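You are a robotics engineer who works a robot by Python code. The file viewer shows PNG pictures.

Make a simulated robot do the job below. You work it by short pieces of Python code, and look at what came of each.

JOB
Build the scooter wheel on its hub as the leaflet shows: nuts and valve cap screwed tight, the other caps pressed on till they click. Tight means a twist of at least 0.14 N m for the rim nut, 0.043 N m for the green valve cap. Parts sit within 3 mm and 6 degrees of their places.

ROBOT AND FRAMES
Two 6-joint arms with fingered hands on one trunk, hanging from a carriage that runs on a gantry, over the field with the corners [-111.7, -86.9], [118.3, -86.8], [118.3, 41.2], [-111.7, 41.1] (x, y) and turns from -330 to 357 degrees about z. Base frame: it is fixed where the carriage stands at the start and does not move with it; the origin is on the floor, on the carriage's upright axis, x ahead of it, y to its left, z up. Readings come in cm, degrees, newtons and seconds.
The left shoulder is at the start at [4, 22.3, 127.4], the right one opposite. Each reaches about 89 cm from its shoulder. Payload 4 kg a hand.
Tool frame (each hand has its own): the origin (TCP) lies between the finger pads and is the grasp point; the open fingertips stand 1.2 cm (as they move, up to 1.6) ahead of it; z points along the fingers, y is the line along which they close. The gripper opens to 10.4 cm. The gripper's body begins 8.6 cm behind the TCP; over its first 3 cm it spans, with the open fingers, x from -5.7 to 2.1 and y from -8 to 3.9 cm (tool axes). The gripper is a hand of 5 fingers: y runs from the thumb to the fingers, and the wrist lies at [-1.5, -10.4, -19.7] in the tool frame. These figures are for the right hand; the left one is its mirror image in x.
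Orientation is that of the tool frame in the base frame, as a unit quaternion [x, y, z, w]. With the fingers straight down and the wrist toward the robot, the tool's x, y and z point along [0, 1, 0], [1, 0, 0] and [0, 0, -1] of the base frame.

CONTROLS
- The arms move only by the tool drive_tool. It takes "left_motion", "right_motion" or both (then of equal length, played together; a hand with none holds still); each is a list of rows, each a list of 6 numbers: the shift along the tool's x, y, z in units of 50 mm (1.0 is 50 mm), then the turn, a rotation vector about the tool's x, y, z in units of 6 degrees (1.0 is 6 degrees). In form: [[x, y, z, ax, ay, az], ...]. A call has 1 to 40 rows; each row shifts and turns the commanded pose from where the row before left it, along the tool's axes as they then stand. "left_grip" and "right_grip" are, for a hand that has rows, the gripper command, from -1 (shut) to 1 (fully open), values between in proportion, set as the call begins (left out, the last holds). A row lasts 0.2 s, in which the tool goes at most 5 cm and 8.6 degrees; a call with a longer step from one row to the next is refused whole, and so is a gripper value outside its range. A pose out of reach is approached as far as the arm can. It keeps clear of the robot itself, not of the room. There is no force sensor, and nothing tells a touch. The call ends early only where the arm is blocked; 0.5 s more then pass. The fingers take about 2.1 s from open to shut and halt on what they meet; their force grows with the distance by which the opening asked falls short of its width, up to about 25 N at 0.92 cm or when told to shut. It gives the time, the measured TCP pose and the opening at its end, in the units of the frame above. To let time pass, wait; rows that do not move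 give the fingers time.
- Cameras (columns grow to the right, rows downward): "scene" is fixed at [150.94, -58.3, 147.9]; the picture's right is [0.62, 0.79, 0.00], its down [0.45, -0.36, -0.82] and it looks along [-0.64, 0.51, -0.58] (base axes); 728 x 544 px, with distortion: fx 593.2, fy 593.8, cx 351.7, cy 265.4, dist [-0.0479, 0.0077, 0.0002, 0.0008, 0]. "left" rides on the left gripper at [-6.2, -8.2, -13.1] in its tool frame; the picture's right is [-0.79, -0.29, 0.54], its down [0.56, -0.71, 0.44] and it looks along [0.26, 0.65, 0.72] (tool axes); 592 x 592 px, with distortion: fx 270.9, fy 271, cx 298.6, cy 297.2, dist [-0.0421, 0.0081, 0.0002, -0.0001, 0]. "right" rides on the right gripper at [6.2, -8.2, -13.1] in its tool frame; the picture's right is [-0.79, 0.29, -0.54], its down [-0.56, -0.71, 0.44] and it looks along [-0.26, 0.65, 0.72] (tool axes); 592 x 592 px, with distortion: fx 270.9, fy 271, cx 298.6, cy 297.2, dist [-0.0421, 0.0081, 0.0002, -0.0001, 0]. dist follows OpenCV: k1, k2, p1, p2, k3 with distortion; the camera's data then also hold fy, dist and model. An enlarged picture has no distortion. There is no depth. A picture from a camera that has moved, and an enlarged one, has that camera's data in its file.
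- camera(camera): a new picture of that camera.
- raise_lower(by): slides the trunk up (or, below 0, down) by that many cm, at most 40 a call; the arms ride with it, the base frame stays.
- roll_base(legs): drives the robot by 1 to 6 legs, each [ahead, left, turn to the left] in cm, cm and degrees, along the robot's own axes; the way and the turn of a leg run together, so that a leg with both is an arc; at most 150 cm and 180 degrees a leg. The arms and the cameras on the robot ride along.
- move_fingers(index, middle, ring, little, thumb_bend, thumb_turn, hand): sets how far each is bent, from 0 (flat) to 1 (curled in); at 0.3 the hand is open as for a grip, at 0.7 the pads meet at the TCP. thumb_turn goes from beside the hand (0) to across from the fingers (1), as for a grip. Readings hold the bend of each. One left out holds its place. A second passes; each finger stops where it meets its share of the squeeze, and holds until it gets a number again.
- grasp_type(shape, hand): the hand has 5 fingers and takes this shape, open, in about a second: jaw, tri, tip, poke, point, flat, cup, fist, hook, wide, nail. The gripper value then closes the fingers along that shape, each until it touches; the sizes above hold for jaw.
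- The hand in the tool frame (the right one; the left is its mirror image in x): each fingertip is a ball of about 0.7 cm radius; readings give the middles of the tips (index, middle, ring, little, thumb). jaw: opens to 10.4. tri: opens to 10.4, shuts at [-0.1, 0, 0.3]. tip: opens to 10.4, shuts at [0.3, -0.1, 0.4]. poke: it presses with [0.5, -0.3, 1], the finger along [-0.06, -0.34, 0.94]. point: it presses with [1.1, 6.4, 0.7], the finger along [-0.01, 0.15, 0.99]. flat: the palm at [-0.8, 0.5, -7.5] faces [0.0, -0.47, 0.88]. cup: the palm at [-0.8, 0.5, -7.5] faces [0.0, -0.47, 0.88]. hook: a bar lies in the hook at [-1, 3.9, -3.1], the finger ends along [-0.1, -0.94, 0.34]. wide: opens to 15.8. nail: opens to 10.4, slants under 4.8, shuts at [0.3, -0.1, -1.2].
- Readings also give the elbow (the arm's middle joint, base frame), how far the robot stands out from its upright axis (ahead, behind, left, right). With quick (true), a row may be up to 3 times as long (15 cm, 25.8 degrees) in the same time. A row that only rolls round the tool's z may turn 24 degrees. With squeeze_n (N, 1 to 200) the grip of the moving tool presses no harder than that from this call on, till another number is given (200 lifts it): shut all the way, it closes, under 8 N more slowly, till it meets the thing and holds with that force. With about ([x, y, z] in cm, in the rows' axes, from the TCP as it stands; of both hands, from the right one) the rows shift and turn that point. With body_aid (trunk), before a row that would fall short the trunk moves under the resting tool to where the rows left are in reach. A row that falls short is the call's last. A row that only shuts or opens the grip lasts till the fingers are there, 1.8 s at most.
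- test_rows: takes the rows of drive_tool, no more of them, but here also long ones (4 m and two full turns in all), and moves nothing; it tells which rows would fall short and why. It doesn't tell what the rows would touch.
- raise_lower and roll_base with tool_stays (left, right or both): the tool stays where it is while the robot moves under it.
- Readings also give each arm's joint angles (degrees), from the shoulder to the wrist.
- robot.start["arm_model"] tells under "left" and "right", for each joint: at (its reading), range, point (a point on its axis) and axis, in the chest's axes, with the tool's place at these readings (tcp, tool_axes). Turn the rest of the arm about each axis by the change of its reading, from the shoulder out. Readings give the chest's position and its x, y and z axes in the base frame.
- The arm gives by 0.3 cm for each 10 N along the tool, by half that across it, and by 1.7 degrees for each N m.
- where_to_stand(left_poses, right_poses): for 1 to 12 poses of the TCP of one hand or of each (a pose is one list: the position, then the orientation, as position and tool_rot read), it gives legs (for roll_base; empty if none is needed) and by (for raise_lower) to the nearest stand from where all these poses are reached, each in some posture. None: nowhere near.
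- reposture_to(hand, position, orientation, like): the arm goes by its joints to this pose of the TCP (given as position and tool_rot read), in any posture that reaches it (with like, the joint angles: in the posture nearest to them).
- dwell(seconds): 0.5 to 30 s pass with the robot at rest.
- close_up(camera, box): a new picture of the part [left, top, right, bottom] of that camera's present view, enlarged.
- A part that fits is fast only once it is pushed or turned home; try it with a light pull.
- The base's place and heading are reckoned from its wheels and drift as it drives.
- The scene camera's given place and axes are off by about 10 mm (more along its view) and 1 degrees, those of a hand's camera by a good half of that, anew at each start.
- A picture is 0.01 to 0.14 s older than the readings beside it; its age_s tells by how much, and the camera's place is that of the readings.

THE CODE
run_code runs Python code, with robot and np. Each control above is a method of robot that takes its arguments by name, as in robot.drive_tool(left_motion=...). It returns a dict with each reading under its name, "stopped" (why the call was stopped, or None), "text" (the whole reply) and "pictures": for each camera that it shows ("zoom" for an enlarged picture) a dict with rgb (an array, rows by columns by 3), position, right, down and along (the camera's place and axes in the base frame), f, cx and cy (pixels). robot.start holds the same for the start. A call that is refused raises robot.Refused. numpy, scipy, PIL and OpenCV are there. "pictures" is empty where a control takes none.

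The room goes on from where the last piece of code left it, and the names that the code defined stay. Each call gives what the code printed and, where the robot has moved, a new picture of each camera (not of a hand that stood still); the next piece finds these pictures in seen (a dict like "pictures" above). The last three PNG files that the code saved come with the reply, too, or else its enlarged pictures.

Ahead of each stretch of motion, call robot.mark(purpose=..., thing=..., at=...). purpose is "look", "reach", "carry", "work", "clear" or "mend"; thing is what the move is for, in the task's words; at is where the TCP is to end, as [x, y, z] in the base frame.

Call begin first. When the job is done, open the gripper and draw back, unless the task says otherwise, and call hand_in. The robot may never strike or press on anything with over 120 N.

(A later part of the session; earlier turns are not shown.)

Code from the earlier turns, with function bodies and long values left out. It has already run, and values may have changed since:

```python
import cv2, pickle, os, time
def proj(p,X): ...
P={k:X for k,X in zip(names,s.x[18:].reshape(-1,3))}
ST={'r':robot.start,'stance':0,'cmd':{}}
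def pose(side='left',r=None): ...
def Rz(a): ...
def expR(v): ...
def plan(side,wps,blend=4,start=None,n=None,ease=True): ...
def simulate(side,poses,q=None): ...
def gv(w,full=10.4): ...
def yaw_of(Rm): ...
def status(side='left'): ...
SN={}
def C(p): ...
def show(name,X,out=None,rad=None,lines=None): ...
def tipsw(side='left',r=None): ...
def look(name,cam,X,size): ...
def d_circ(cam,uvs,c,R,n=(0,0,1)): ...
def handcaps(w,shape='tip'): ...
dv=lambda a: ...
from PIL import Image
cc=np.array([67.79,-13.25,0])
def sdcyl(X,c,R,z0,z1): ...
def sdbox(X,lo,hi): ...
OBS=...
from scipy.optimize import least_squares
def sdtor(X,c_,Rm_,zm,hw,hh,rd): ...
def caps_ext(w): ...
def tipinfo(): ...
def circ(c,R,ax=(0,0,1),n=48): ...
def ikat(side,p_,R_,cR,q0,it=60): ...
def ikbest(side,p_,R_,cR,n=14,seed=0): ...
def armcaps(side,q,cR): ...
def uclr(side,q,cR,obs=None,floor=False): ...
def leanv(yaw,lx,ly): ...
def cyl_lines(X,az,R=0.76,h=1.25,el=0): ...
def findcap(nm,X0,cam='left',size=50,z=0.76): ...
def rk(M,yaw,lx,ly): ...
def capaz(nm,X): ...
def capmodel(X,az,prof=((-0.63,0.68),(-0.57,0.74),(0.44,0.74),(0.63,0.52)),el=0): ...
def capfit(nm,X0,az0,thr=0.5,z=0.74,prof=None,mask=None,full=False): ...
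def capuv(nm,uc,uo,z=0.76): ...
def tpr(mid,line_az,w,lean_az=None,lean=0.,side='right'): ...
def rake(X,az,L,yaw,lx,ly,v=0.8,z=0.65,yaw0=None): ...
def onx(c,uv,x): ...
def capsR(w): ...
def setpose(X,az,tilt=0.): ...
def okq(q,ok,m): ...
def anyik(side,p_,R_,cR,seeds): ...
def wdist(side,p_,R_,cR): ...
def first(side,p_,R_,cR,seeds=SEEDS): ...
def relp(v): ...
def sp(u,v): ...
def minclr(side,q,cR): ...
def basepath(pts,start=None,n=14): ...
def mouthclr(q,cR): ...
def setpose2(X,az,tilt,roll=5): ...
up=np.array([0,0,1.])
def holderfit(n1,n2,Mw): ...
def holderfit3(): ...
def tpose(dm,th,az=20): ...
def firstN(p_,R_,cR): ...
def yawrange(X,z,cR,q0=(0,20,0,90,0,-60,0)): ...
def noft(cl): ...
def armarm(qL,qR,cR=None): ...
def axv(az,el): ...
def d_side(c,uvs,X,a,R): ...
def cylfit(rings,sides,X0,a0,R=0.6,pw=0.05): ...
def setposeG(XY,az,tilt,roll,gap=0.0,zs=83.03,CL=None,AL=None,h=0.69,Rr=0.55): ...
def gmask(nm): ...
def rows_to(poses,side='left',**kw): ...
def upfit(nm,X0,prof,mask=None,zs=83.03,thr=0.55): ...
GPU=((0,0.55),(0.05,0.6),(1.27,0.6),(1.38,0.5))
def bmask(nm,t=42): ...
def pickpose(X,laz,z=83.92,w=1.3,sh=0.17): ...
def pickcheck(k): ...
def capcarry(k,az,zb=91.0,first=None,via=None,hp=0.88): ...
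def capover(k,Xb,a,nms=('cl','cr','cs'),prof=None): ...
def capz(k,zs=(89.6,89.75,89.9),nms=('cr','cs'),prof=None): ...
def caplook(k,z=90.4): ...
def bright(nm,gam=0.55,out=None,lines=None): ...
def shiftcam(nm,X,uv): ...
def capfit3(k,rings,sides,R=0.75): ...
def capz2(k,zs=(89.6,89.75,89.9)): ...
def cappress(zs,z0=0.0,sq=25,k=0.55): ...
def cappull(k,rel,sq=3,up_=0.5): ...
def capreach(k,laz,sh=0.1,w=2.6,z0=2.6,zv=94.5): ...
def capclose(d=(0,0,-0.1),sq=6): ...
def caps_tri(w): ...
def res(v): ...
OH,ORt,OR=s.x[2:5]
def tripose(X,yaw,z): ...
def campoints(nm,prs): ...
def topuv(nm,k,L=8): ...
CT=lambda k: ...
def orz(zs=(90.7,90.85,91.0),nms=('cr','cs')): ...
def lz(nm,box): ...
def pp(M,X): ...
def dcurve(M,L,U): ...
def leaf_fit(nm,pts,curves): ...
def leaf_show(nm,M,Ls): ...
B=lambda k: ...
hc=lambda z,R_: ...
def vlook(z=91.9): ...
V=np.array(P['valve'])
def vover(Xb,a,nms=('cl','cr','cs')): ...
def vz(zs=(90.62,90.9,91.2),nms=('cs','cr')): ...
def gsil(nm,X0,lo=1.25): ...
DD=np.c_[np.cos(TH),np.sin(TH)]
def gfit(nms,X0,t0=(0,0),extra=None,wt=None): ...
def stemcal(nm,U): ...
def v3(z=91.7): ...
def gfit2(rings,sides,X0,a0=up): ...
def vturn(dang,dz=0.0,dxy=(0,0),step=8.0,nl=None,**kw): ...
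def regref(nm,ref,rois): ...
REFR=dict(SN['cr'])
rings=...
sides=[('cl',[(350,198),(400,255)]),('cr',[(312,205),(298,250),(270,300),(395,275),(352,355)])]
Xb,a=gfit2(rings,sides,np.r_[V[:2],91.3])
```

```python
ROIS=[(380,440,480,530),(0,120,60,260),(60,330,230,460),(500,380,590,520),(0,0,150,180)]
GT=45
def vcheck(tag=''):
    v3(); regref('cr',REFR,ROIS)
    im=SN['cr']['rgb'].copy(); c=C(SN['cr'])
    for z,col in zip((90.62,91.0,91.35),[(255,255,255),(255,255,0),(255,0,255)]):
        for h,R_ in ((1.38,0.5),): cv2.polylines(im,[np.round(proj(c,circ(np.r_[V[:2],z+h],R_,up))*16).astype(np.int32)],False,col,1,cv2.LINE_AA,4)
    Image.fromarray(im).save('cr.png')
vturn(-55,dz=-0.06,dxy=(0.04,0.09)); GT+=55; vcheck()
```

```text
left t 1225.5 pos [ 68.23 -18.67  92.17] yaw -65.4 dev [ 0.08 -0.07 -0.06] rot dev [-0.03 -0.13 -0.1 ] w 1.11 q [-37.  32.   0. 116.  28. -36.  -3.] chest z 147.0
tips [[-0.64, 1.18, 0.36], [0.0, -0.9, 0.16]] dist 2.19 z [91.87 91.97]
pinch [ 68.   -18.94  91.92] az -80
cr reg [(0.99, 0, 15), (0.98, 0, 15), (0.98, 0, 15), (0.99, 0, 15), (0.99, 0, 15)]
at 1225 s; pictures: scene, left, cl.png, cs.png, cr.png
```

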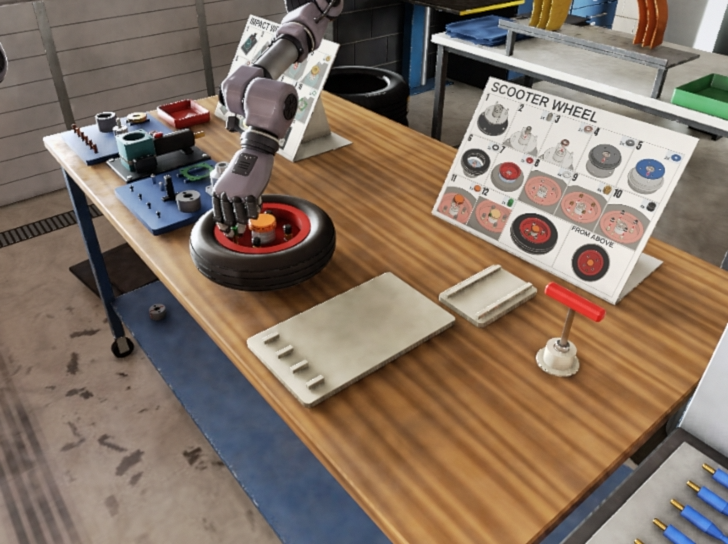

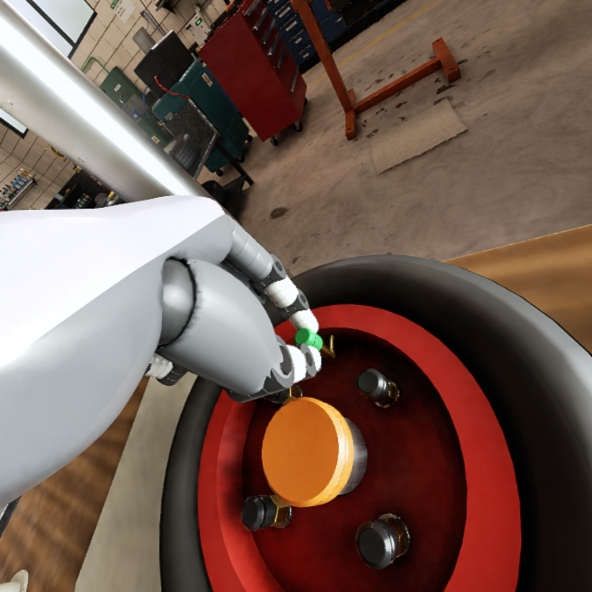

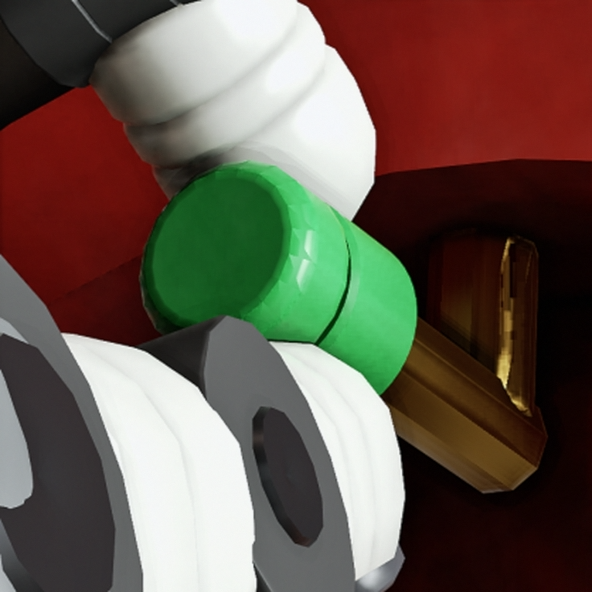

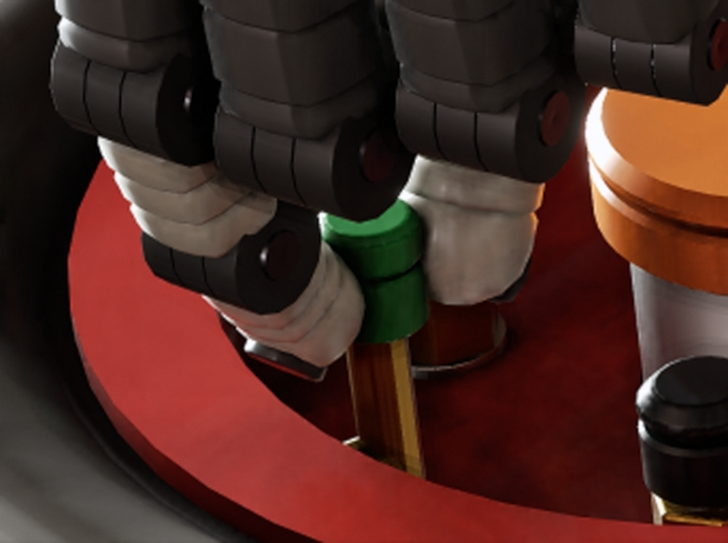

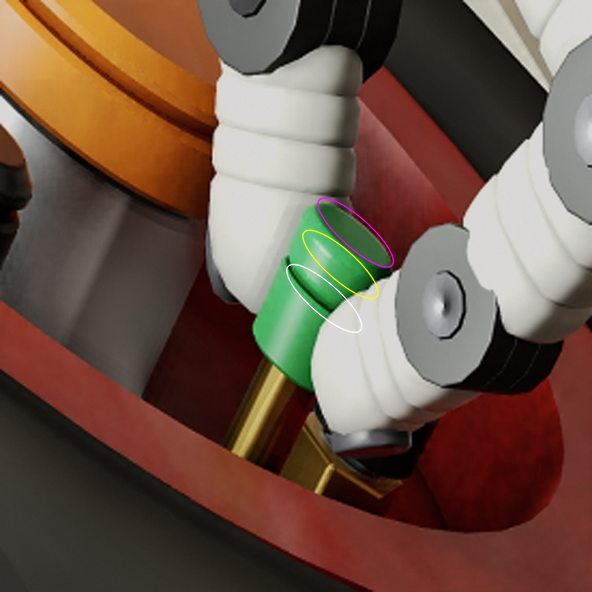

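```python
def gfit3(rings,sides,X0,a0=up):
    base=(SN['cl']['cx'],SN['cl']['cy'])
    def ax(v): a_=np.array(a0)+np.radians([v[3],v[4],0]); return a_/np.linalg.norm(a_)
    def res(v):
        SN['cl']['cx']=base[0]+v[5]; SN['cl']['cy']=base[1]+v[6]; a_=ax(v); cs_={nm:C(SN[nm]) for nm in ('cl','cr','cs')}
        r=[d_circ(cs_[nm],np.array(U,float),v[:3]+h*a_,Rr,a_) for nm,(h,Rr),U in rings]+[d_side(cs_[nm],U,v[:3],a_,0.6) for nm,U in sides]
        return np.r_[np.concatenate(r),v[5:7]/20,(v[:2]-V[:2])*60]
    s=least_squares(res,np.r_[X0,0,0,0,0],loss='soft_l1',f_scale=3,x_scale=[.1,.1,.1,5,5,10,10]); res(s.x); a_=ax(s.x)
    print('offset',(s.x[:3]-V).round(2),'bottom z %.2f'%s.x[2],'tilt',np.degrees(a_[:2]).round(1),'shifts',s.x[5:].round(0),'res %.1f'%np.abs(s.fun).mean()); return s.x[:3],a_
stemcal('cs',[(347,368),(355,435),(410,350),(425,470)])
rings=[('cl',GPU[3],[(152,265),(172,212),(228,172),(272,188),(288,235),(265,292)]),('cl',(0.03,0.59),[(417,310),(408,355),(382,393)]),
       ('cr',GPU[3],[(322,199),(350,208),(392,265),(360,252),(332,222)]),('cr',(0.03,0.59),[(253,332),(268,360),(305,388)]),
       ('cs',GPU[3],[(330,222),(360,237),(395,229),(411,210)]),('cs',(0.03,0.59),[(365,343),(400,339),(427,320)])]
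sides=[('cl',[(300,185),(385,248)]),('cr',[(305,212),(288,255),(262,310)]),('cs',[(424,235),(428,300)])]
Xb,a=gfit3(rings,sides,np.r_[V[:2],91.3]); vover(Xb,a)
```

```text
cs stem shift 3.1
offset [ 0.07  0.03 -0.16] bottom z 91.30 tilt [0.5 1.5] shifts [10. -2.] res 2.3
at 1225 s; pictures: clo.png, cro.png, cso.png
```

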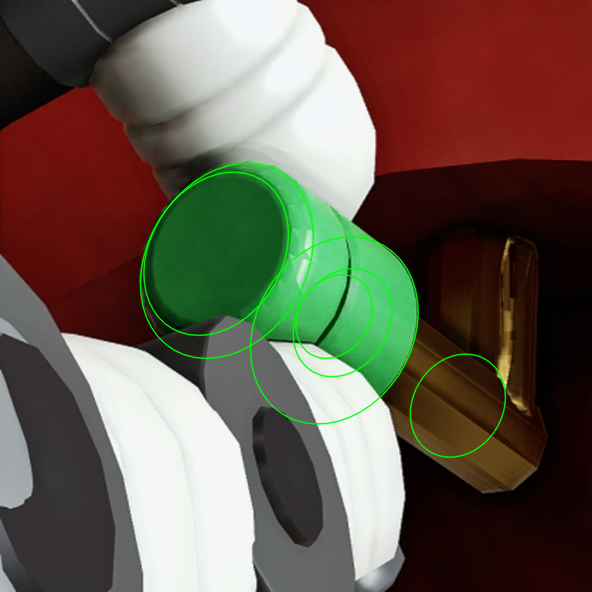

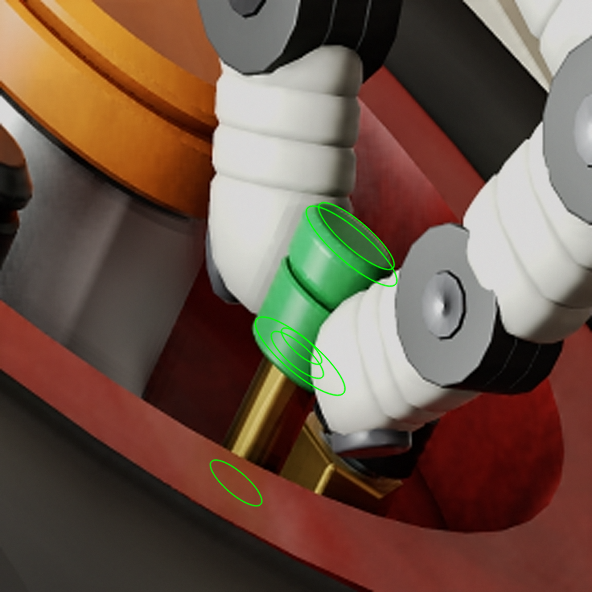

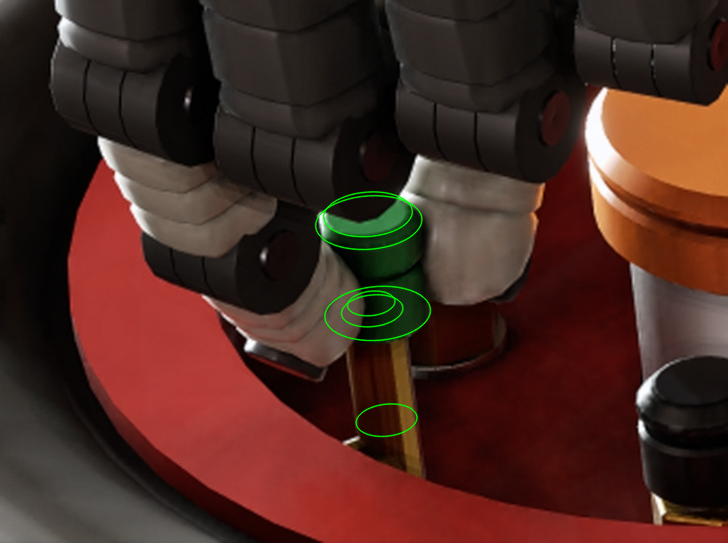

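```python
NLG=np.array([-0.29,0.06,0.3]); PV=np.array([67.81,-18.87])
c_=ST['cmd']['left']; X0=c_[0]+c_[1]@NLG; print(X0.round(2))
vturn(-90,dz=-0.02,dxy=PV-X0[:2],nl=NLG); GT+=90; vcheck()
```

```text
[ 67.91 -18.79  91.93]
left t 1228.5 pos [ 68.22 -19.01  92.23] yaw -155.4 dev [0.22 0.1  0.02] rot dev [ 0.02  0.12 -0.11] w 0.54 q [ -7.  35.   0.  97.  74. -97. -99.] chest z 147.0
tips [[-0.6, 1.02, 0.35], [0.07, -1.2, 0.29]] dist 2.32 z [91.94 91.88]
pinch [ 68.18 -18.73  91.91] az -170
cr reg [(0.99, 2, 0), (0.98, 1, 0), (0.96, 1, 0), (0.99, 1, 0), (0.99, 0, 0)]
at 1228 s; pictures: scene, left, cl.png, cs.png, cr.png
```

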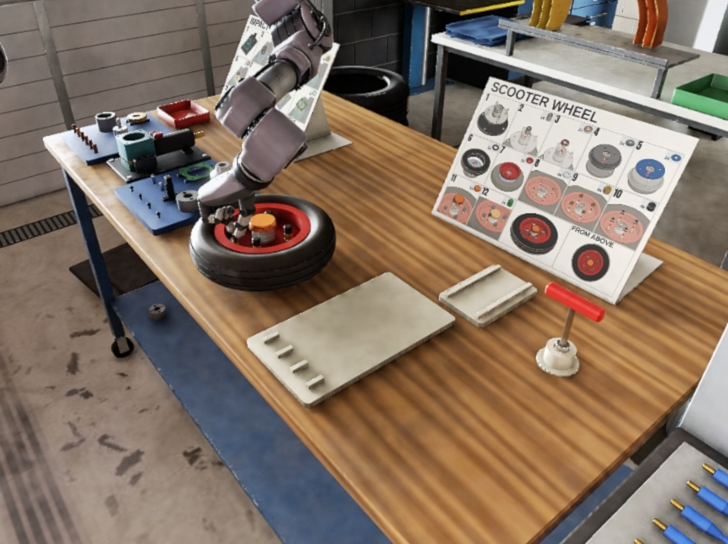

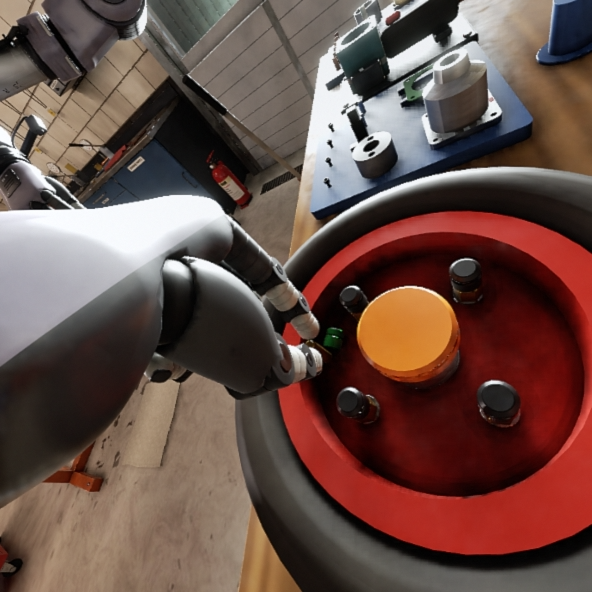

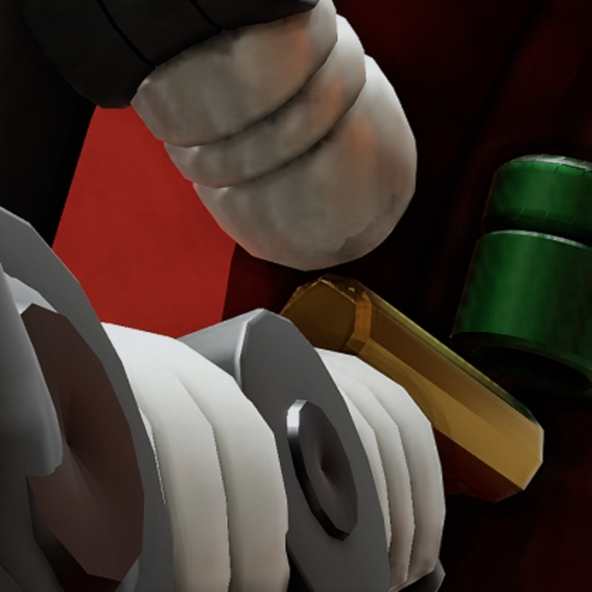

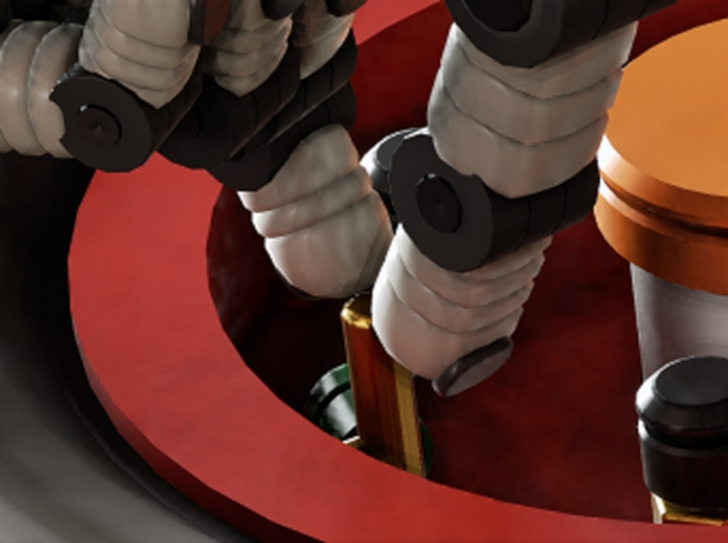

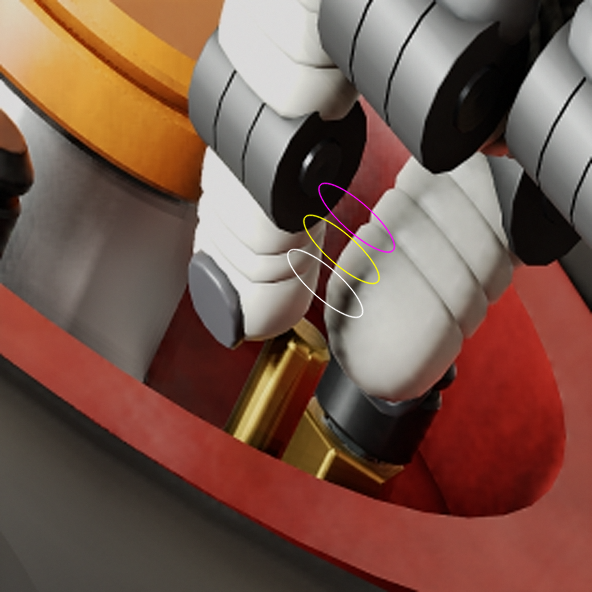

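```python
X=np.array([67.0,-17.5,88.9]); look('cl','left',X,70); look('cs','scene',X,30); bright('cl',0.5); bright('cs',0.5)
look('cw','left',np.array([67.5,-16.5,89.5]),170); bright('cw',0.55)
```

```text
at 1228 s; pictures: cl.png, cs.png, cw.png
```

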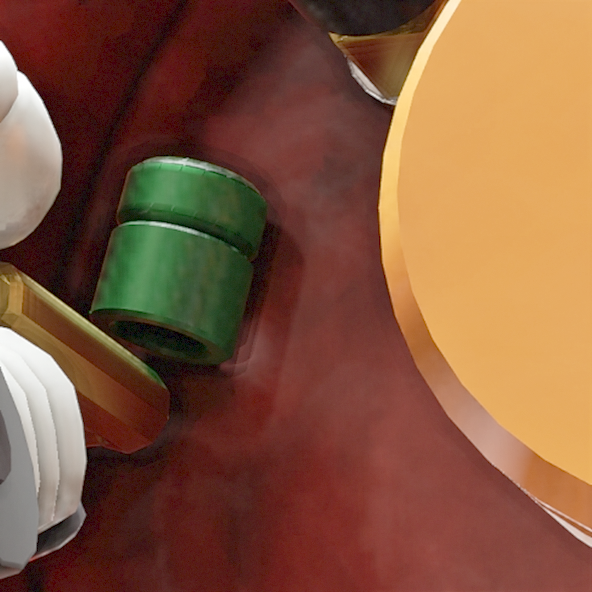

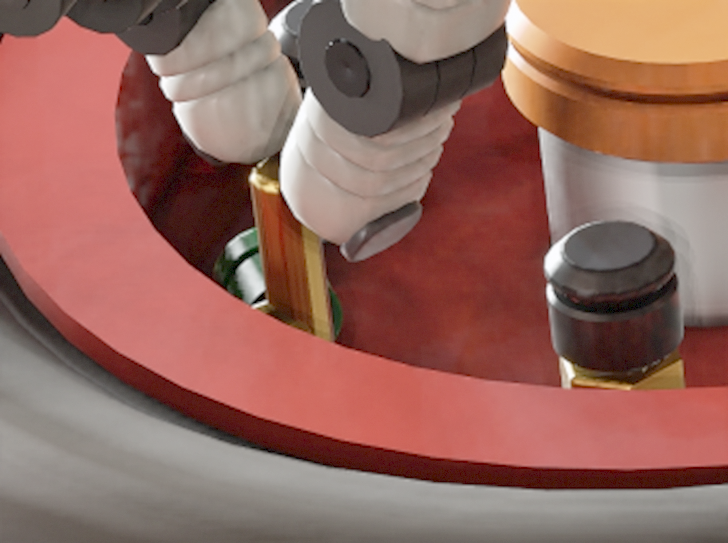

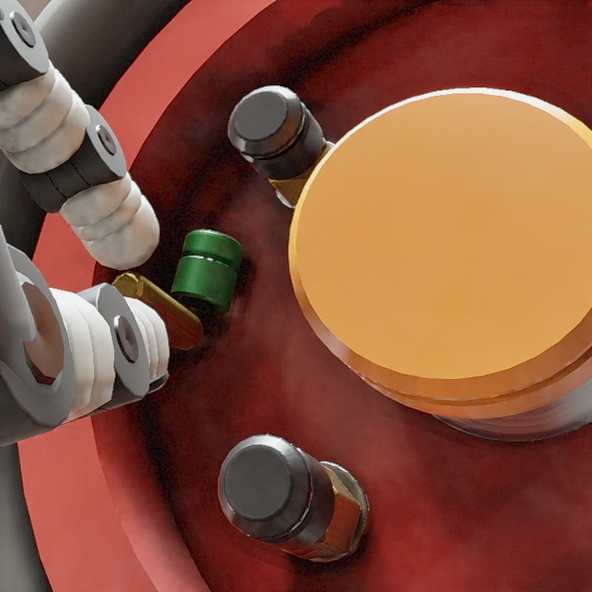

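```python
campoints('cw',[(CT('stud_a'),(266,113)),(CT('stud_d'),(257,476))])
print(proj(C(SN['cw']),V),proj(C(SN['cw']),np.r_[cc[:2],92.09]))
def lyfit(nm,X0,az0,z=88.93):
    sup=(gsil(nm,X0)@DD.T).max(0); c=C(SN[nm])
    def mod(v): a_=dv(v[2]); Xb=np.r_[v[:2],z]-0.69*a_; return [circ(Xb+h*a_,R_,a_,37) for h,R_ in GPU]
    s=least_squares(lambda v:(proj(c,np.concatenate(mod(v)))@DD.T).max(0)-sup,np.r_[X0[:2],az0],loss='soft_l1',f_scale=1.5,x_scale=[.1,.1,5])
    print(nm,s.x.round(2),'res %.1f'%np.abs(s.fun).mean()); show(nm,[],out=nm+'o',lines=mod(s.x)[1:]+[circ(V,0.27,up),circ(np.r_[V[:2],89.1],0.35,up),circ(np.r_[cc[:2],88.33],7,up,120),circ(np.r_[cc[:2],90.74],7,up,120),circ(np.r_[cc[:2],92.09],ORt,up)]); return s.x
gx=lyfit('cw',np.array([66.8,-18.2,88.93]),170)
```

```text
cw shift [ 2.6 -1.4] [[2.5, -0.4], [-2.5, 0.4]]
[[127.59 283.91]] [[443.07 220.94]]
cw [ 66.5  -18.65 162.86] res 2.4
at 1228 s; pictures: cwo.png
```

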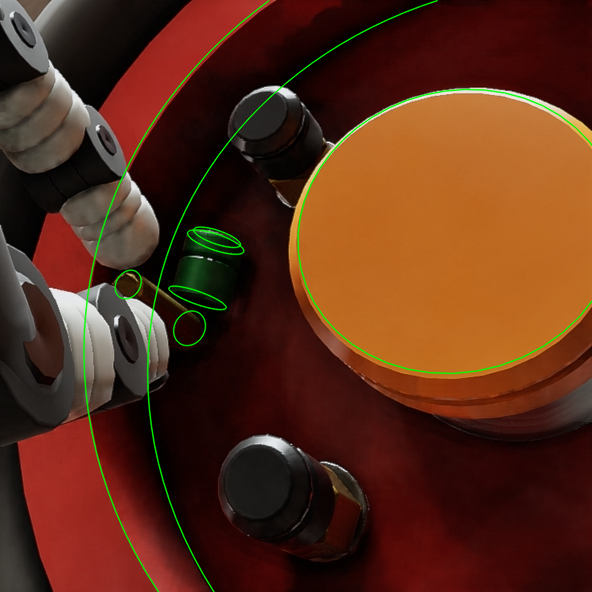

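```python
def showcaps(nm,caps,which=('idx','th','mid'),step=3):
    p_,R_=pose('left'); im=(255*(SN[nm]['rgb']/255.)**0.7).astype(np.uint8); c=C(SN[nm])
    for i,(n,x,r_) in enumerate(caps):
        if n in which and (i%7)%step==0:
            X=p_+R_@x; uv=proj(c,X)[0]; cv2.circle(im,tuple(int(v) for v in uv),int(r_*c['f']/((X-c['position'])@c['along'])),{'idx':(0,255,0),'th':(0,255,255),'mid':(255,0,255)}.get(n,(255,255,0)),1,cv2.LINE_AA)
    Image.fromarray(im).save(nm+'o.png')
X=np.array([67.8,-18.9,93.8]); look('fs','scene',X,56); look('fr','right',X,64); look('fl','left',X,220)
for nm in ('fs','fr','fl'): showcaps(nm,handcaps(0.75))
print(ST['r']['left_fingertips'],ST['r']['left_bend'])
```

```text
[[-0.6, 1.02, 0.35], [0.98, -0.41, -4.69], [2.56, -0.69, -5.51], [4.25, -1.06, -6.18], [0.07, -1.2, 0.29]] [0.68, 0.93, 0.95, 0.96, 0.68, 1.0]
at 1228 s; pictures: fso.png, fro.png, flo.png
```

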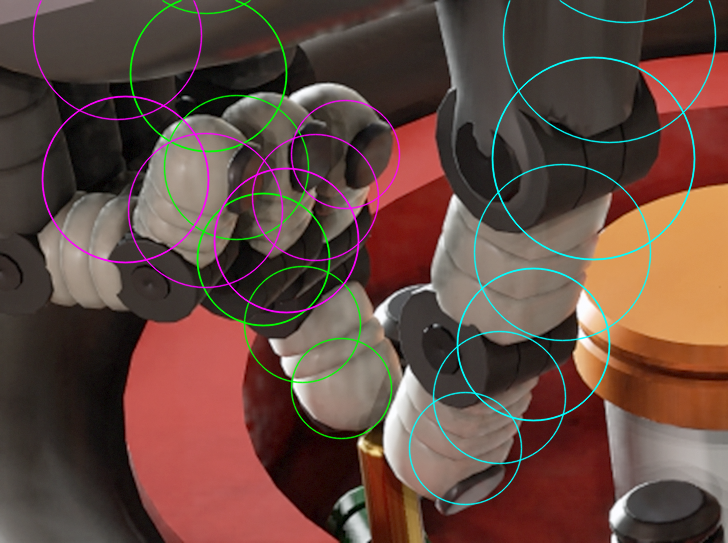

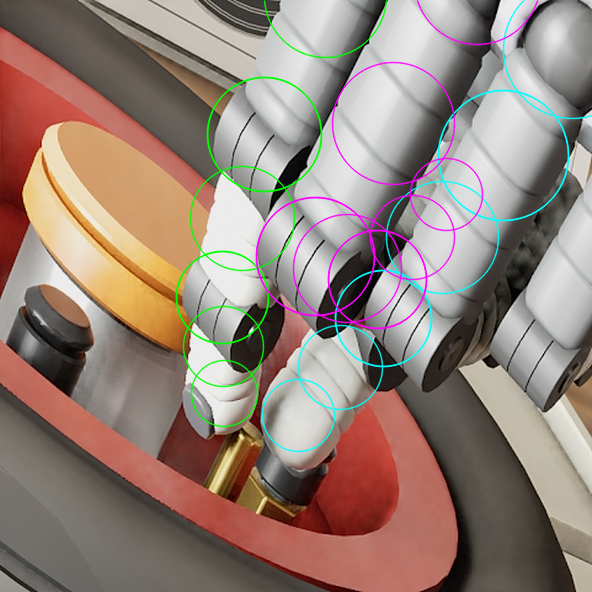

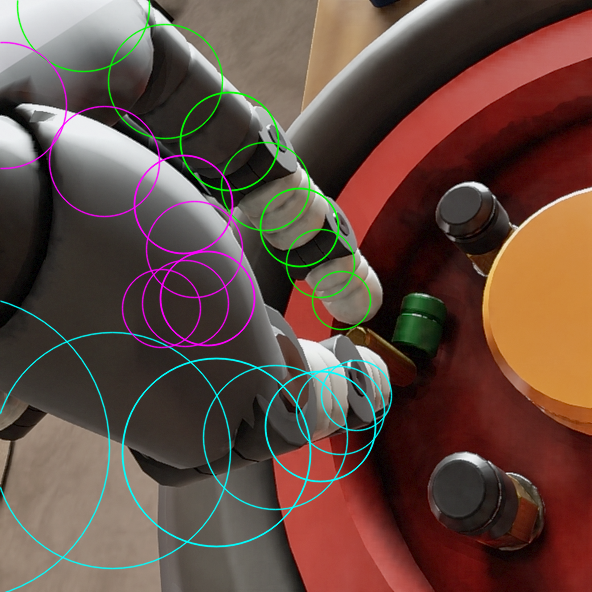

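```python
WO={'boss':('c',cc[:2].copy(),2.05,82,91.0),'orange':OBS['orange'],'rlip':OBS['rlip'],'tyre':OBS['tyre'],'valve':('c',V[:2].copy(),0.36,89.0,91.46),'valveh':OBS['valveh'],
    'nuta':('c',np.array(P['stud_a'][:2]),0.76,88.3,91.07),'nutd':('c',np.array(P['stud_d'][:2]),0.76,88.3,91.07),'nutb':('c',np.array(P['stud_b'][:2]),0.76,88.3,91.07),'nutc':('c',np.array(P['stud_c'][:2]),0.76,88.3,91.07),'web':OBS['web']}
SD={'c':sdcyl,'b':sdbox,'t':sdtor}
def tipcaps(d):
    """tip pinch with the two ball centres d apart (measured shape)"""
    e=(d-2.3)/2
    idx=[((-0.61-0.06*e,1.06+e,0.38),0.70),((-0.75,2.2+0.65*e,-1.15+0.25*e),0.82),((-0.9,3.0+0.55*e,-3.55+0.1*e),1.0),((-1.2,3,-7.9),1.1)]
    th=[((0.03,-1.15-e,0.28),0.74),((0,-2.2-0.85*e,-1.65),0.92),((0,-3.6-0.45*e,-5),1.3),((0,-4.5,-8.9),1.4)]
    out=[c for c in caps_ext(1.2) if c[0] not in ('idx','th')]
    for nm,f in (('idx',idx),('th',th)):
        for (a_,ra),(b_,rb) in zip(f,f[1:]):
            for t in np.linspace(0,1,7): out.append((nm,np.array(a_)*(1-t)+np.array(b_)*t,ra*(1-t)+rb*t))
    return out
def pack(caps): return np.array([c[1] for c in caps]),np.array([c[2] for c in caps]),[c[0] for c in caps]
def wclr(p_,R_,pk,obs=None,skip=('web',),full=False):
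    X=p_+pk[0]@R_.T; o=[]
    for k,b in (obs or WO).items():
        if k in skip: continue
        d=SD[b[0]](X,*b[1:])-pk[1]; i=d.argmin(); o.append((float(d[i]),k,pk[2][i]))
    o.sort(); return [(round(a_,2),b_,c_) for a_,b_,c_ in o[:4]] if full else o[0][0]
IX,THm=np.array([-0.61,1.06,0.38]),np.array([0.03,-1.15,0.28])
def ppose(mid,az,lean=0.,roll=0.):
    """pinch line thumb->index along az; lean>0: hand leans to the left of that line (little-finger side); roll>0 lifts the index tip"""
    l=(IX-THm)/np.linalg.norm(IX-THm); z=np.array([0,0,1.]); z-=l*(z@l); z/=np.linalg.norm(z); T_=np.c_[np.cross(l,z),l,z]
    L=dv(az); W_=np.c_[np.cross(L,[0,0,-1.]),L,[0,0,-1.]]
    R_=expR(-np.radians(roll)*dv(az+90))@expR(-np.radians(lean)*L)@W_@T_.T
    return np.array(mid,float)-R_@((IX+THm)/2),R_
p_,R_=ppose([0,0,0],0,20,10); print(R_.round(2),p_+R_@IX,p_+R_@THm)
PKo=pack(tipcaps(3.0)); PKc=pack(tipcaps(2.3))
def bestp(xy,az,z=89.12):
    f=lambda v:-wclr(*ppose(np.r_[xy,z],az,v[0],v[1]),PKo)+0.0004*v[1]**2+0.002*max(abs(v[0])-40,0)**2
    best=min(((f((l,r_)),l,r_) for l in range(-40,41,10) for r_ in (-8,0,8)))
    return -best[0],best[1],best[2]
import time; t0=time.time()
for az in (0,15,-15,30,-30,180,195,165,210,150):
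    print('az',az)
    for y in (-17.0,-17.4,-17.8,-18.2,-18.6):
        print(y,' '.join('%5.2f(%3d)'%bestp(np.array([x,y]),az)[:2] for x in (66.0,66.4,66.8,67.2,67.6,68.0)))
print(time.time()-t0)
```

```text
[[-0.21  0.95  0.21]
 [ 0.9   0.28 -0.34]
 [-0.38  0.11 -0.92]] [1.13 0.   0.2 ] [-1.13  0.   -0.2 ]
az 0
-17.0 -0.87(  0) -0.79(-10) -0.54(-30) -0.26(-30) -0.19(-30) -0.30(-40)
-17.4 -0.48(-10) -0.42(-10) -0.26(-20) -0.00(-20) -0.05(-20) -0.13(-30)
-17.8 -0.36(-10) -0.17(-10)  0.01(-10)  0.01(-10)  0.03(-20)  0.02(-20)
-18.2 -0.57(  0) -0.46(-10) -0.27(-10) -0.12(-10)  0.02(-10)  0.15(-10)
-18.6 -0.70(  0) -0.65(  0) -0.55(  0) -0.39(  0) -0.27(  0) -0.17(-10)
az 15
-17.0 -0.50(-10) -0.41(-10) -0.32(-20) -0.32(-10) -0.33(-10) -0.71(  0)
-17.4 -0.56(-20) -0.43(-20) -0.34(-20) -0.35(-10) -0.40(-10) -0.60(-20)
-17.8 -0.67(  0) -0.65(  0) -0.54(-20) -0.43(-20) -0.44(-10) -0.48(-20)
-18.2 -0.84(-10) -0.73(-10) -0.60(-10) -0.46(-10) -0.48(-10) -0.51(-10)
-18.6 -0.97(  0) -0.83(  0) -0.66(  0) -0.57(  0) -0.57(  0) -0.55(  0)
az -15
-17.0 -1.26( 10) -1.11(-40) -0.87(-40) -0.63(-40) -0.38(-40) -0.24(-30)
-17.4 -0.86(  0) -0.78(-30) -0.56(-40) -0.35(-30) -0.21(-30) -0.02(-30)
-17.8 -0.47(  0) -0.43(-10) -0.27(-20) -0.08(-20) -0.00(-20)  0.03(-20)
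-18.2 -0.75(  0) -0.68(  0) -0.56(  0) -0.18(-10)  0.09(-10)  0.04(-10)
-18.6 -0.92(-20) -0.85(  0) -0.59(  0) -0.19(  0) -0.10(  0) -0.10(  0)
az 30
-17.0 -0.54(-20) -0.52(-30) -0.43(-10) -0.36(-20) -0.41(-10) -0.36(-10)
-17.4 -0.68(-20) -0.54(-20) -0.54(-20) -0.40(-10) -0.41(-10) -0.59(  0)
-17.8 -0.75(-10) -0.74(  0) -0.66(  0) -0.64(-20) -0.61(-10) -0.58(  0)
-18.2 -1.04(-10) -0.89(-10) -0.75(-10) -0.73(-10) -0.65(  0) -0.66(  0)
-18.6 -1.13(  0) -1.06(  0) -1.04(-10) -0.95(  0) -0.88(-10) -0.84(-10)
az -30
-17.0 -1.33( 10) -1.19( 10) -1.02( 10) -0.91( 10) -0.64(  0) -0.33(  0)
-17.4 -1.22(-20) -1.09(-40) -0.93(-40) -0.78(-40) -0.65(  0) -0.34(  0)
-17.8 -0.85(-30) -0.87(-10) -0.66(-30) -0.57(-30) -0.48(-30) -0.30(  0)
-18.2 -0.76(-20) -0.90(  0) -0.67(-10) -0.46(-20) -0.45(-20) -0.39(  0)
-18.6 -0.71(-10) -0.87( 10) -0.65(  0) -0.38(-10) -0.46(-10) -0.53( 10)
az 180
-17.0 -0.85( 10) -0.78( 10) -0.63( 20) -0.54( 10) -0.50( 10) -0.63(-40)
-17.4 -0.45( 10) -0.40( 10) -0.28( 10) -0.18( 10) -0.28( 10) -0.46( 10)
-17.8 -0.08(-10) -0.04( 10) -0.02(  0) -0.04(  0) -0.16( 10) -0.35( 10)
-18.2 -0.26(-10) -0.31(  0) -0.22(  0) -0.01(  0)  0.06(  0) -0.10( 10)
-18.6 -0.60(-30) -0.62(-40) -0.57(  0) -0.19(-10)  0.07(-10)  0.03(  0)
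az 195
-17.0 -0.47( 10) -0.39( 10) -0.24( 10) -0.17(  0) -0.22(  0) -0.39(-10)
-17.4 -0.27( 10) -0.22(  0) -0.08(  0) -0.03(  0) -0.23(-10) -0.47(-20)
-17.8 -0.39(  0) -0.19(  0) -0.20(  0) -0.13(-10) -0.26(  0) -0.50( 10)
-18.2 -0.51(-10) -0.32(-10) -0.32(-10) -0.26(-10) -0.20(-10) -0.43(  0)
-18.6 -0.76(-20) -0.54(-20) -0.37(-20) -0.28(-20) -0.29(-20) -0.38(-10)
az 165
-17.0 -1.24( 10) -1.15( 20) -0.93(-40) -0.75(-40) -0.65( 20) -0.52( 10)
-17.4 -0.84( 10) -0.77( 20) -0.70( 20) -0.67( 20) -0.47( 10) -0.37( 10)
-17.8 -0.46(  0) -0.43( 10) -0.38( 10) -0.32( 10) -0.15( 10) -0.12(  0)
-18.2 -0.64(-20) -0.64(-10) -0.58(-10) -0.22( 10)  0.01(  0) -0.03(  0)
-18.6 -0.88(-30) -0.84(-30) -0.61(-20) -0.23( 10)  0.03(  0)  0.03(-10)
az 210
-17.0 -0.77( 20) -0.77( 20) -0.67( 10) -0.42( 10) -0.36( 10) -0.22(  0)
-17.4 -0.66( 20) -0.54( 10) -0.38( 10) -0.35( 10) -0.33(  0) -0.26(  0)
-17.8 -0.71( 10) -0.61( 10) -0.46( 10) -0.35(  0) -0.23(  0) -0.35(-10)
-18.2 -0.89(  0) -0.74(  0) -0.59(  0) -0.48(  0) -0.39(-10) -0.47(-10)
-18.6 -1.04(-10) -0.87(-10) -0.80(-10) -0.65(-10) -0.54(-10) -0.47(-20)
az 150
-17.0 -1.25(-40) -0.92(-40) -0.66(-30) -0.49(-20) -0.42(-10) -0.17(  0)
-17.4 -1.20( 20) -1.08(-40) -0.78(-40) -0.58(-30) -0.45(-10) -0.11(-10)
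-17.8 -0.93(  0) -0.91( 10) -0.76( 20) -0.59(-30) -0.34(-20) -0.19(-20)
-18.2 -0.92( 20) -0.95(-10) -0.68( 10) -0.51( 10) -0.25(-30) -0.17(-20)
-18.6 -0.78( 10) -0.91(-20) -0.65(-10) -0.41( 10) -0.40(-30) -0.31(-30)
4.027210235595703
at 1228 s; pictures: none, as the robot has not moved
```

```python
from scipy.optimize import minimize as smin
G0=np.r_[gx[:2],88.93]; rd=dv(gx[2]-90)
PKs={d:pack(tipcaps(d)) for d in (2.35,2.6,2.9,3.2,3.6,4.0,4.6)}
for s in (0.7,0.85,1.0,1.15,1.3):
    G=G0+s*rd
    for az0 in (0,180):
        def f(v):
            X=np.r_[G[:2]+v[3]*dv(v[0])[:2]+v[4]*dv(v[0]+90)[:2],89.2]; po=ppose(X,v[0],v[1],v[2])
            return -wclr(*po,PKs[2.9])+0.0006*v[2]**2+4*v[3]**2+4*v[4]**2+0.002*max((v[0]-az0)+17-18,0)**2
        b=min((smin(f,[az0-3,l,0,0,0],method='Nelder-Mead',options=dict(initial_simplex=np.array([az0-3,l,0,0,0])+np.r_[np.zeros((1,5)),np.diag([5,8,4,.1,.1])],maxfev=300)) for l in (-15,0,15)),key=lambda r:r.fun); v=b.x
        po=ppose(np.r_[G[:2]+v[3]*dv(v[0])[:2]+v[4]*dv(v[0]+90)[:2],89.2],*v[:3]); print(s,G[:2].round(2),v.round(2),wclr(*po,PKs[2.9],full=True))
def probe(X,az,lean,roll,d,f='th'):
    _,R_=ppose([0,0,0],az,lean,roll); e=(d-2.3)/2; t=np.array([0.03,-1.15-e,0.28]) if f=='th' else np.array([-0.61-0.06*e,1.06+e,0.38])
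    return np.array(X)-R_@t,R_
pth=[np.r_[(G0+t*rd)[:2],90.2] for t in np.linspace(-0.42,1.35,5)]
res=[]
for f_ in ('th','idx'):
  for d in (2.9,3.6,4.6):
    for az in range(-180,61,15):
        for lean in (-20,-10,0,10,20):
            for roll in ((0,10,20,30) if f_=='th' else (0,-10,-20,-30)):
                res.append((round(min(wclr(*probe(X,az,lean,roll,d,f_),PKs[d]) for X in pth[::2]),2),f_,d,az,lean,roll))
res.sort(reverse=True)
for rr in (0,10,20,30): print(rr,[x for x in res if abs(x[5])==rr][:6])
print([x for x in res if abs(x[3])<=30][:12])
```

```text
0.7 [ 66.7  -17.98] [-0.64 -7.45 -6.73  0.04  0.08] [(0.05, 'orange', 'ring'), (0.05, 'valve', 'idx'), (0.05, 'rlip', 'th'), (0.05, 'valveh', 'idx')]
0.7 [ 66.7  -17.98] [184.23  -4.53  -0.42  -0.03  -0.08] [(0.14, 'valve', 'th'), (0.14, 'rlip', 'idx'), (0.14, 'nuta', 'idx'), (0.14, 'nutd', 'th')]
0.85 [ 66.75 -17.84] [-0.89 -8.63 -6.96  0.04  0.02] [(0.11, 'rlip', 'th'), (0.11, 'nuta', 'th'), (0.11, 'orange', 'ring'), (0.13, 'valveh', 'idx')]
0.85 [ 66.75 -17.84] [181.47   4.58   2.09  -0.02   0.01] [(0.14, 'rlip', 'idx'), (0.14, 'nuta', 'idx'), (0.14, 'nutd', 'th'), (0.14, 'valve', 'th')]
1.0 [ 66.79 -17.69] [  1.71 -11.27  -9.32   0.06  -0.05] [(0.14, 'nuta', 'th'), (0.14, 'orange', 'mid'), (0.14, 'nutd', 'idx'), (0.14, 'rlip', 'th')]
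1.0 [ 66.79 -17.69] [181.82   9.66   3.02  -0.02   0.05] [(0.12, 'nuta', 'idx'), (0.12, 'rlip', 'idx'), (0.12, 'nutd', 'th'), (0.12, 'tyre', 'ring')]
1.15 [ 66.84 -17.55] [  2.95 -12.52  -6.18   0.06  -0.07] [(0.08, 'nuta', 'th'), (0.08, 'orange', 'mid'), (0.08, 'rlip', 'th'), (0.11, 'nutd', 'idx')]
1.15 [ 66.84 -17.55] [184.34   9.45   0.49  -0.01   0.07] [(0.08, 'valve', 'mid'), (0.08, 'nuta', 'idx'), (0.08, 'tyre', 'ring'), (0.08, 'rlip', 'idx')]
1.3 [ 66.88 -17.41] [  4.63 -13.8   -3.62   0.06  -0.08] [(0.04, 'rlip', 'th'), (0.04, 'nuta', 'th'), (0.04, 'orange', 'mid'), (0.06, 'nutd', 'idx')]
1.3 [ 66.88 -17.41] [185.98   9.35  -1.67  -0.01   0.1 ] [(0.03, 'valve', 'mid'), (0.03, 'nuta', 'idx'), (0.04, 'tyre', 'ring'), (0.09, 'rlip', 'idx')]
0 [(-0.14, 'idx', 4.6, -60, -20, 0), (-0.21, 'idx', 2.9, -150, 10, 0), (-0.23, 'idx', 4.6, -75, -20, 0), (-0.25, 'th', 2.9, 30, 0, 0), (-0.25, 'th', 2.9, 30, -10, 0), (-0.27, 'th', 3.6, 30, 0, 0)]
10 [(-0.17, 'th', 4.6, -30, -20, 10), (-0.2, 'idx', 2.9, -180, 10, -10), (-0.22, 'th', 2.9, 0, 0, 10), (-0.23, 'th', 2.9, 15, 10, 10), (-0.23, 'th', 2.9, 0, -10, 10), (-0.23, 'th', 2.9, -15, 10, 10)]
20 [(-0.15, 'th', 4.6, 0, 0, 20), (-0.15, 'idx', 4.6, -180, 0, -20), (-0.16, 'th', 4.6, -15, -10, 20), (-0.16, 'th', 4.6, -45, 10, 20), (-0.16, 'idx', 2.9, -180, 0, -20), (-0.17, 'th', 4.6, 15, 10, 20)]
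30 [(-0.26, 'idx', 4.6, -180, 0, -30), (-0.33, 'th', 4.6, 0, 0, 30), (-0.33, 'idx', 4.6, -165, -10, -30), (-0.34, 'idx', 3.6, -180, 0, -30), (-0.36, 'th', 4.6, 15, 10, 30), (-0.38, 'th', 3.6, 0, 0, 30)]
[(-0.15, 'th', 4.6, 0, 0, 20), (-0.16, 'th', 4.6, -15, -10, 20), (-0.17, 'th', 4.6, 15, 10, 20), (-0.17, 'th', 4.6, -30, -20, 10), (-0.19, 'th', 4.6, 0, 10, 20), (-0.2, 'th', 4.6, 15, 20, 20), (-0.21, 'th', 3.6, -15, -10, 20), (-0.21, 'th', 2.9, 0, 0, 20), (-0.22, 'th', 4.6, -30, 20, 20), (-0.22, 'th', 2.9, 0, 0, 10), (-0.23, 'th', 2.9, 15, 10, 10), (-0.23, 'th', 2.9, 0, -10, 10)]
at 1228 s; pictures: none, as the robot has not moved
```

```python
for X in pth: print(X.round(2),wclr(*probe(X,-180,10,-10,2.9,'idx'),PKs[2.9],full=True),wclr(*probe(X,-180,0,-20,4.6,'idx'),PKs[4.6],full=True))
PKs.update({d:pack(tipcaps(d)) for d in (5.5,7,9)})
def show_best(f_,azs,rolls,ds,path):
    res=[]
    for d in ds:
        for az in azs:
            for lean in (-20,-10,0,10,20):
                for roll in rolls:
                    cl_=[wclr(*probe(X,az,lean,roll,d,f_),PKs[d],full=True)[0] for X in path]
                    res.append((min(cl_),f_,d,az,lean,roll))
    res.sort(reverse=True); [print(x) for x in res[:8]]
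show_best('idx',range(-195,-119,15),(0,-10,-20),(2.9,3.6,4.6,5.5,7),pth[::2])
```

```text
[ 66.37 -19.05  90.2 ] [(-0.17, 'rlip', 'idx'), (0.32, 'valve', 'th'), (0.45, 'valveh', 'idx'), (0.74, 'tyre', 'mid')] [(-0.1, 'rlip', 'idx'), (0.37, 'valve', 'idx'), (0.45, 'valveh', 'idx'), (0.64, 'nutd', 'th')]
[ 66.5  -18.63  90.2 ] [(0.18, 'rlip', 'idx'), (0.25, 'valve', 'idx'), (0.33, 'valveh', 'idx'), (0.85, 'tyre', 'mid')] [(0.25, 'valve', 'idx'), (0.26, 'nutd', 'th'), (0.28, 'rlip', 'idx'), (0.33, 'valveh', 'idx')]
[ 66.63 -18.2   90.2 ] [(0.28, 'valve', 'idx'), (0.29, 'valveh', 'idx'), (0.51, 'nutd', 'th'), (0.52, 'rlip', 'idx')] [(-0.04, 'nutd', 'th'), (0.28, 'valve', 'idx'), (0.29, 'valveh', 'idx'), (0.5, 'nuta', 'idx')]
[ 66.76 -17.78  90.2 ] [(0.13, 'nutd', 'th'), (0.44, 'valveh', 'idx'), (0.45, 'valve', 'idx'), (0.48, 'nuta', 'idx')] [(-0.15, 'nutd', 'th'), (0.2, 'nuta', 'idx'), (0.44, 'valveh', 'idx'), (0.45, 'valve', 'idx')]
[ 66.89 -17.36  90.2 ] [(-0.2, 'nutd', 'th'), (0.23, 'nuta', 'idx'), (0.71, 'valve', 'idx'), (0.72, 'valveh', 'idx')] [(-0.15, 'nutd', 'th'), (-0.02, 'nuta', 'idx'), (0.71, 'valve', 'idx'), (0.72, 'valveh', 'idx')]
((0.25, 'rlip', 'idx'), 'idx', 7, -150, -20, 0)
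((0.23, 'nutd', 'th'), 'idx', 7, -165, -20, 0)
((0.22, 'rlip', 'idx'), 'idx', 7, -165, -10, 0)
((0.22, 'nutd', 'th'), 'idx', 7, -165, -20, -10)
((0.16, 'rlip', 'idx'), 'idx', 7, -150, -10, 0)
((0.15, 'rlip', 'idx'), 'idx', 7, -195, 0, -20)
((0.14, 'rlip', 'idx'), 'idx', 7, -150, -20, -10)
((0.13, 'rlip', 'idx'), 'idx', 7, -165, -10, -10)
at 1228 s; pictures: none, as the robot has not moved
```

```python
res=[]
for az in (-180,-175,-170,-165,-160):
    for lean in (-15,-10,-5,0):
        for roll in (-5,-10,-15,-20):
            cl_=[wclr(*probe(X,az,lean,roll,7,'idx'),PKs[7],full=True)[0] for X in pth]; s=simulate('left',[probe(X,az,lean,roll,7,'idx') for X in pth[::4]])
            res.append((min(cl_),az,lean,roll,s.get('margin'),s['q'].tolist()))
res.sort(reverse=True); [print(x) for x in res[:10]]
G=G0+0.9*rd
for az in (-180,-176,-172):
    for lean in (0,5,10):
        po=ppose(np.r_[G[:2],89.2],az,lean,1); print(az,lean,wclr(*po,PKs[2.9],full=True)[:2],simulate('left',[po]))
```

```text
((0.23, 'rlip', 'idx'), -165, -15, -5, np.float64(43.7), [-21.0, 47.0, 0.0, 99.0, 87.0, -69.0, -112.0])
((0.19, 'rlip', 'idx'), -165, -15, -10, np.float64(39.5), [-24.0, 47.0, 0.0, 104.0, 81.0, -66.0, -109.0])
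((0.19, 'rlip', 'idx'), -170, -15, -15, np.float64(36.5), [-24.0, 45.0, 0.0, 107.0, 74.0, -67.0, -110.0])
((0.18, 'rlip', 'idx'), -165, -10, -5, np.float64(38.2), [-18.0, 44.0, 0.0, 99.0, 82.0, -75.0, -107.0])
((0.16, 'rlip', 'idx'), -175, -10, -15, np.float64(34.2), [-19.0, 41.0, 0.0, 106.0, 69.0, -78.0, -109.0])
((0.16, 'nutd', 'th'), -160, -15, -5, np.float64(42.4), [-24.0, 48.0, 0.0, 100.0, 88.0, -64.0, -109.0])
((0.15, 'rlip', 'idx'), -160, -10, -5, np.float64(42.9), [-21.0, 46.0, 0.0, 100.0, 83.0, -69.0, -103.0])
((0.14, 'rlip', 'idx'), -165, -15, -15, np.float64(35.2), [-26.0, 46.0, 0.0, 108.0, 74.0, -63.0, -105.0])
((0.13, 'rlip', 'idx'), -165, -10, -10, np.float64(39.6), [-21.0, 44.0, 0.0, 104.0, 76.0, -72.0, -103.0])
((0.13, 'rlip', 'idx'), -180, -5, -15, np.float64(24.5), [-15.0, 37.0, 0.0, 105.0, 63.0, -88.0, -110.0])
-180 0 [(-0.04, 'nuta', 'idx'), (0.1, 'nutd', 'th')] {'ok': True, 'margin': np.float64(12.6), 'jump': np.float64(10.5), 'elbow_z': 117, 'q': array([  -6.,   30.,    0.,   92.,   67., -102., -110.])}
-180 5 [(0.04, 'nuta', 'idx'), (0.16, 'valve', 'th')] {'ok': True, 'margin': np.float64(8.1), 'jump': np.float64(11.9), 'elbow_z': 116, 'q': array([  -3.,   27.,    0.,   91.,   62., -107., -107.])}
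-180 10 [(0.02, 'rlip', 'idx'), (0.02, 'tyre', 'ring')] {'ok': True, 'margin': np.float64(3.9), 'jump': np.float64(17.4), 'elbow_z': 116, 'q': array([  -1.,   24.,    0.,   89.,   56., -111., -105.])}
-176 0 [(0.06, 'nutd', 'th'), (0.1, 'nuta', 'idx')] {'ok': True, 'margin': np.float64(15.8), 'jump': np.float64(7.3), 'elbow_z': 117, 'q': array([  -7.,   31.,    0.,   93.,   69.,  -99., -107.])}
-176 5 [(0.05, 'rlip', 'idx'), (0.14, 'nutd', 'th')] {'ok': True, 'margin': np.float64(11.0), 'jump': np.float64(9.5), 'elbow_z': 117, 'q': array([  -4.,   28.,    0.,   91.,   64., -104., -104.])}
-176 10 [(-0.08, 'rlip', 'idx'), (0.02, 'tyre', 'ring')] {'ok': True, 'margin': np.float64(6.5), 'jump': np.float64(14.7), 'elbow_z': 116, 'q': array([  -2.,   25.,    0.,   89.,   59., -108., -102.])}
-172 0 [(0.04, 'nutd', 'th'), (0.07, 'rlip', 'idx')] {'ok': True, 'margin': np.float64(19.1), 'jump': np.float64(4.2), 'elbow_z': 118, 'q': array([  -8.,   32.,    0.,   94.,   71.,  -96., -104.])}
-172 5 [(-0.05, 'rlip', 'idx'), (0.1, 'nutd', 'th')] {'ok': True, 'margin': np.float64(14.1), 'jump': np.float64(7.2), 'elbow_z': 117, 'q': array([  -5.,   30.,    0.,   92.,   66., -101., -101.])}
-172 10 [(-0.18, 'rlip', 'idx'), (0.02, 'tyre', 'ring')] {'ok': True, 'margin': np.float64(9.3), 'jump': np.float64(12.1), 'elbow_z': 116, 'q': array([  -3.,   27.,    0.,   90.,   61., -106.,  -98.])}
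at 1228 s; pictures: none, as the robot has not moved
```

```python
PA=(-165,-12,-6,7,'idx'); c_=ST['cmd']['left']
S0=G0-0.40*rd
h1=probe(np.r_[S0[:2],92.9],*PA); h2=probe(np.r_[S0[:2],91.1],*PA)
Ph=plan('left',[(c_[0]+[0.2,0,0.9],c_[1],0.6,4),(h1[0],h1[1],0.7,4.5),(h2[0],h2[1],0.6)],blend=0.5)
print(len(Ph),simulate('left',Ph)); print([wclr(*p,PKs[7],full=True)[0] for p in Ph]); print([wclr(*p,PKs[2.9],full=True)[0] for p in Ph[:5]])
robot.mark(purpose='mend',thing='green valve cap',at=[float(v) for v in h2[0].round(1)])
rows_to(Ph,left_grip=gv(5.4),squeeze_n=20); status(); tipinfo()
def wl(X=None,sz=90):
    X=G0+[0,0,0.7] if X is None else X; look('cl','left',X,sz); look('cs','scene',X+[0,0,0.6],30); look('cr','right',X+[0,0,1.5],34)
    tw=np.array(tipsw('left'))[[0,4]]; print(tw.round(2))
    for nm in ('cl','cs','cr'): bright(nm,0.6)
wl()
```

```text
9 {'ok': True, 'margin': np.float64(18.2), 'jump': np.float64(7.4), 'elbow_z': 119, 'q': array([ -19.,   44.,    0.,  102.,   81.,  -73., -105.])}
[(0.32, 'nutd', 'th'), (0.83, 'nutd', 'th'), (1.03, 'nutd', 'th'), (1.2, 'nutd', 'th'), (1.25, 'valve', 'idx'), (0.77, 'valve', 'idx'), (0.46, 'valve', 'idx'), (0.36, 'valve', 'idx'), (0.28, 'nutd', 'th')]
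[(0.45, 'valve', 'idx'), (0.76, 'valve', 'idx'), (0.71, 'valve', 'idx'), (0.71, 'valve', 'idx'), (0.78, 'valve', 'idx')]
left t 1230.8 pos [ 69.64 -17.74  91.57] yaw -150.1 dev [-0.01  0.13 -0.07] rot dev [ 0.33  0.02 -0.33] w 5.21 q [ -19.   44.    0.  102.   81.  -74. -105.] chest z 147.0
tips [[-0.88, 3.24, 0.4], [0.03, -3.5, 0.27]] dist 6.80 z [90.98 91.33]
[[ 66.45 -18.68  90.98]
 [ 72.72 -16.07  91.33]]
at 1231 s; pictures: scene, left, cl.png, cs.png, cr.png
```

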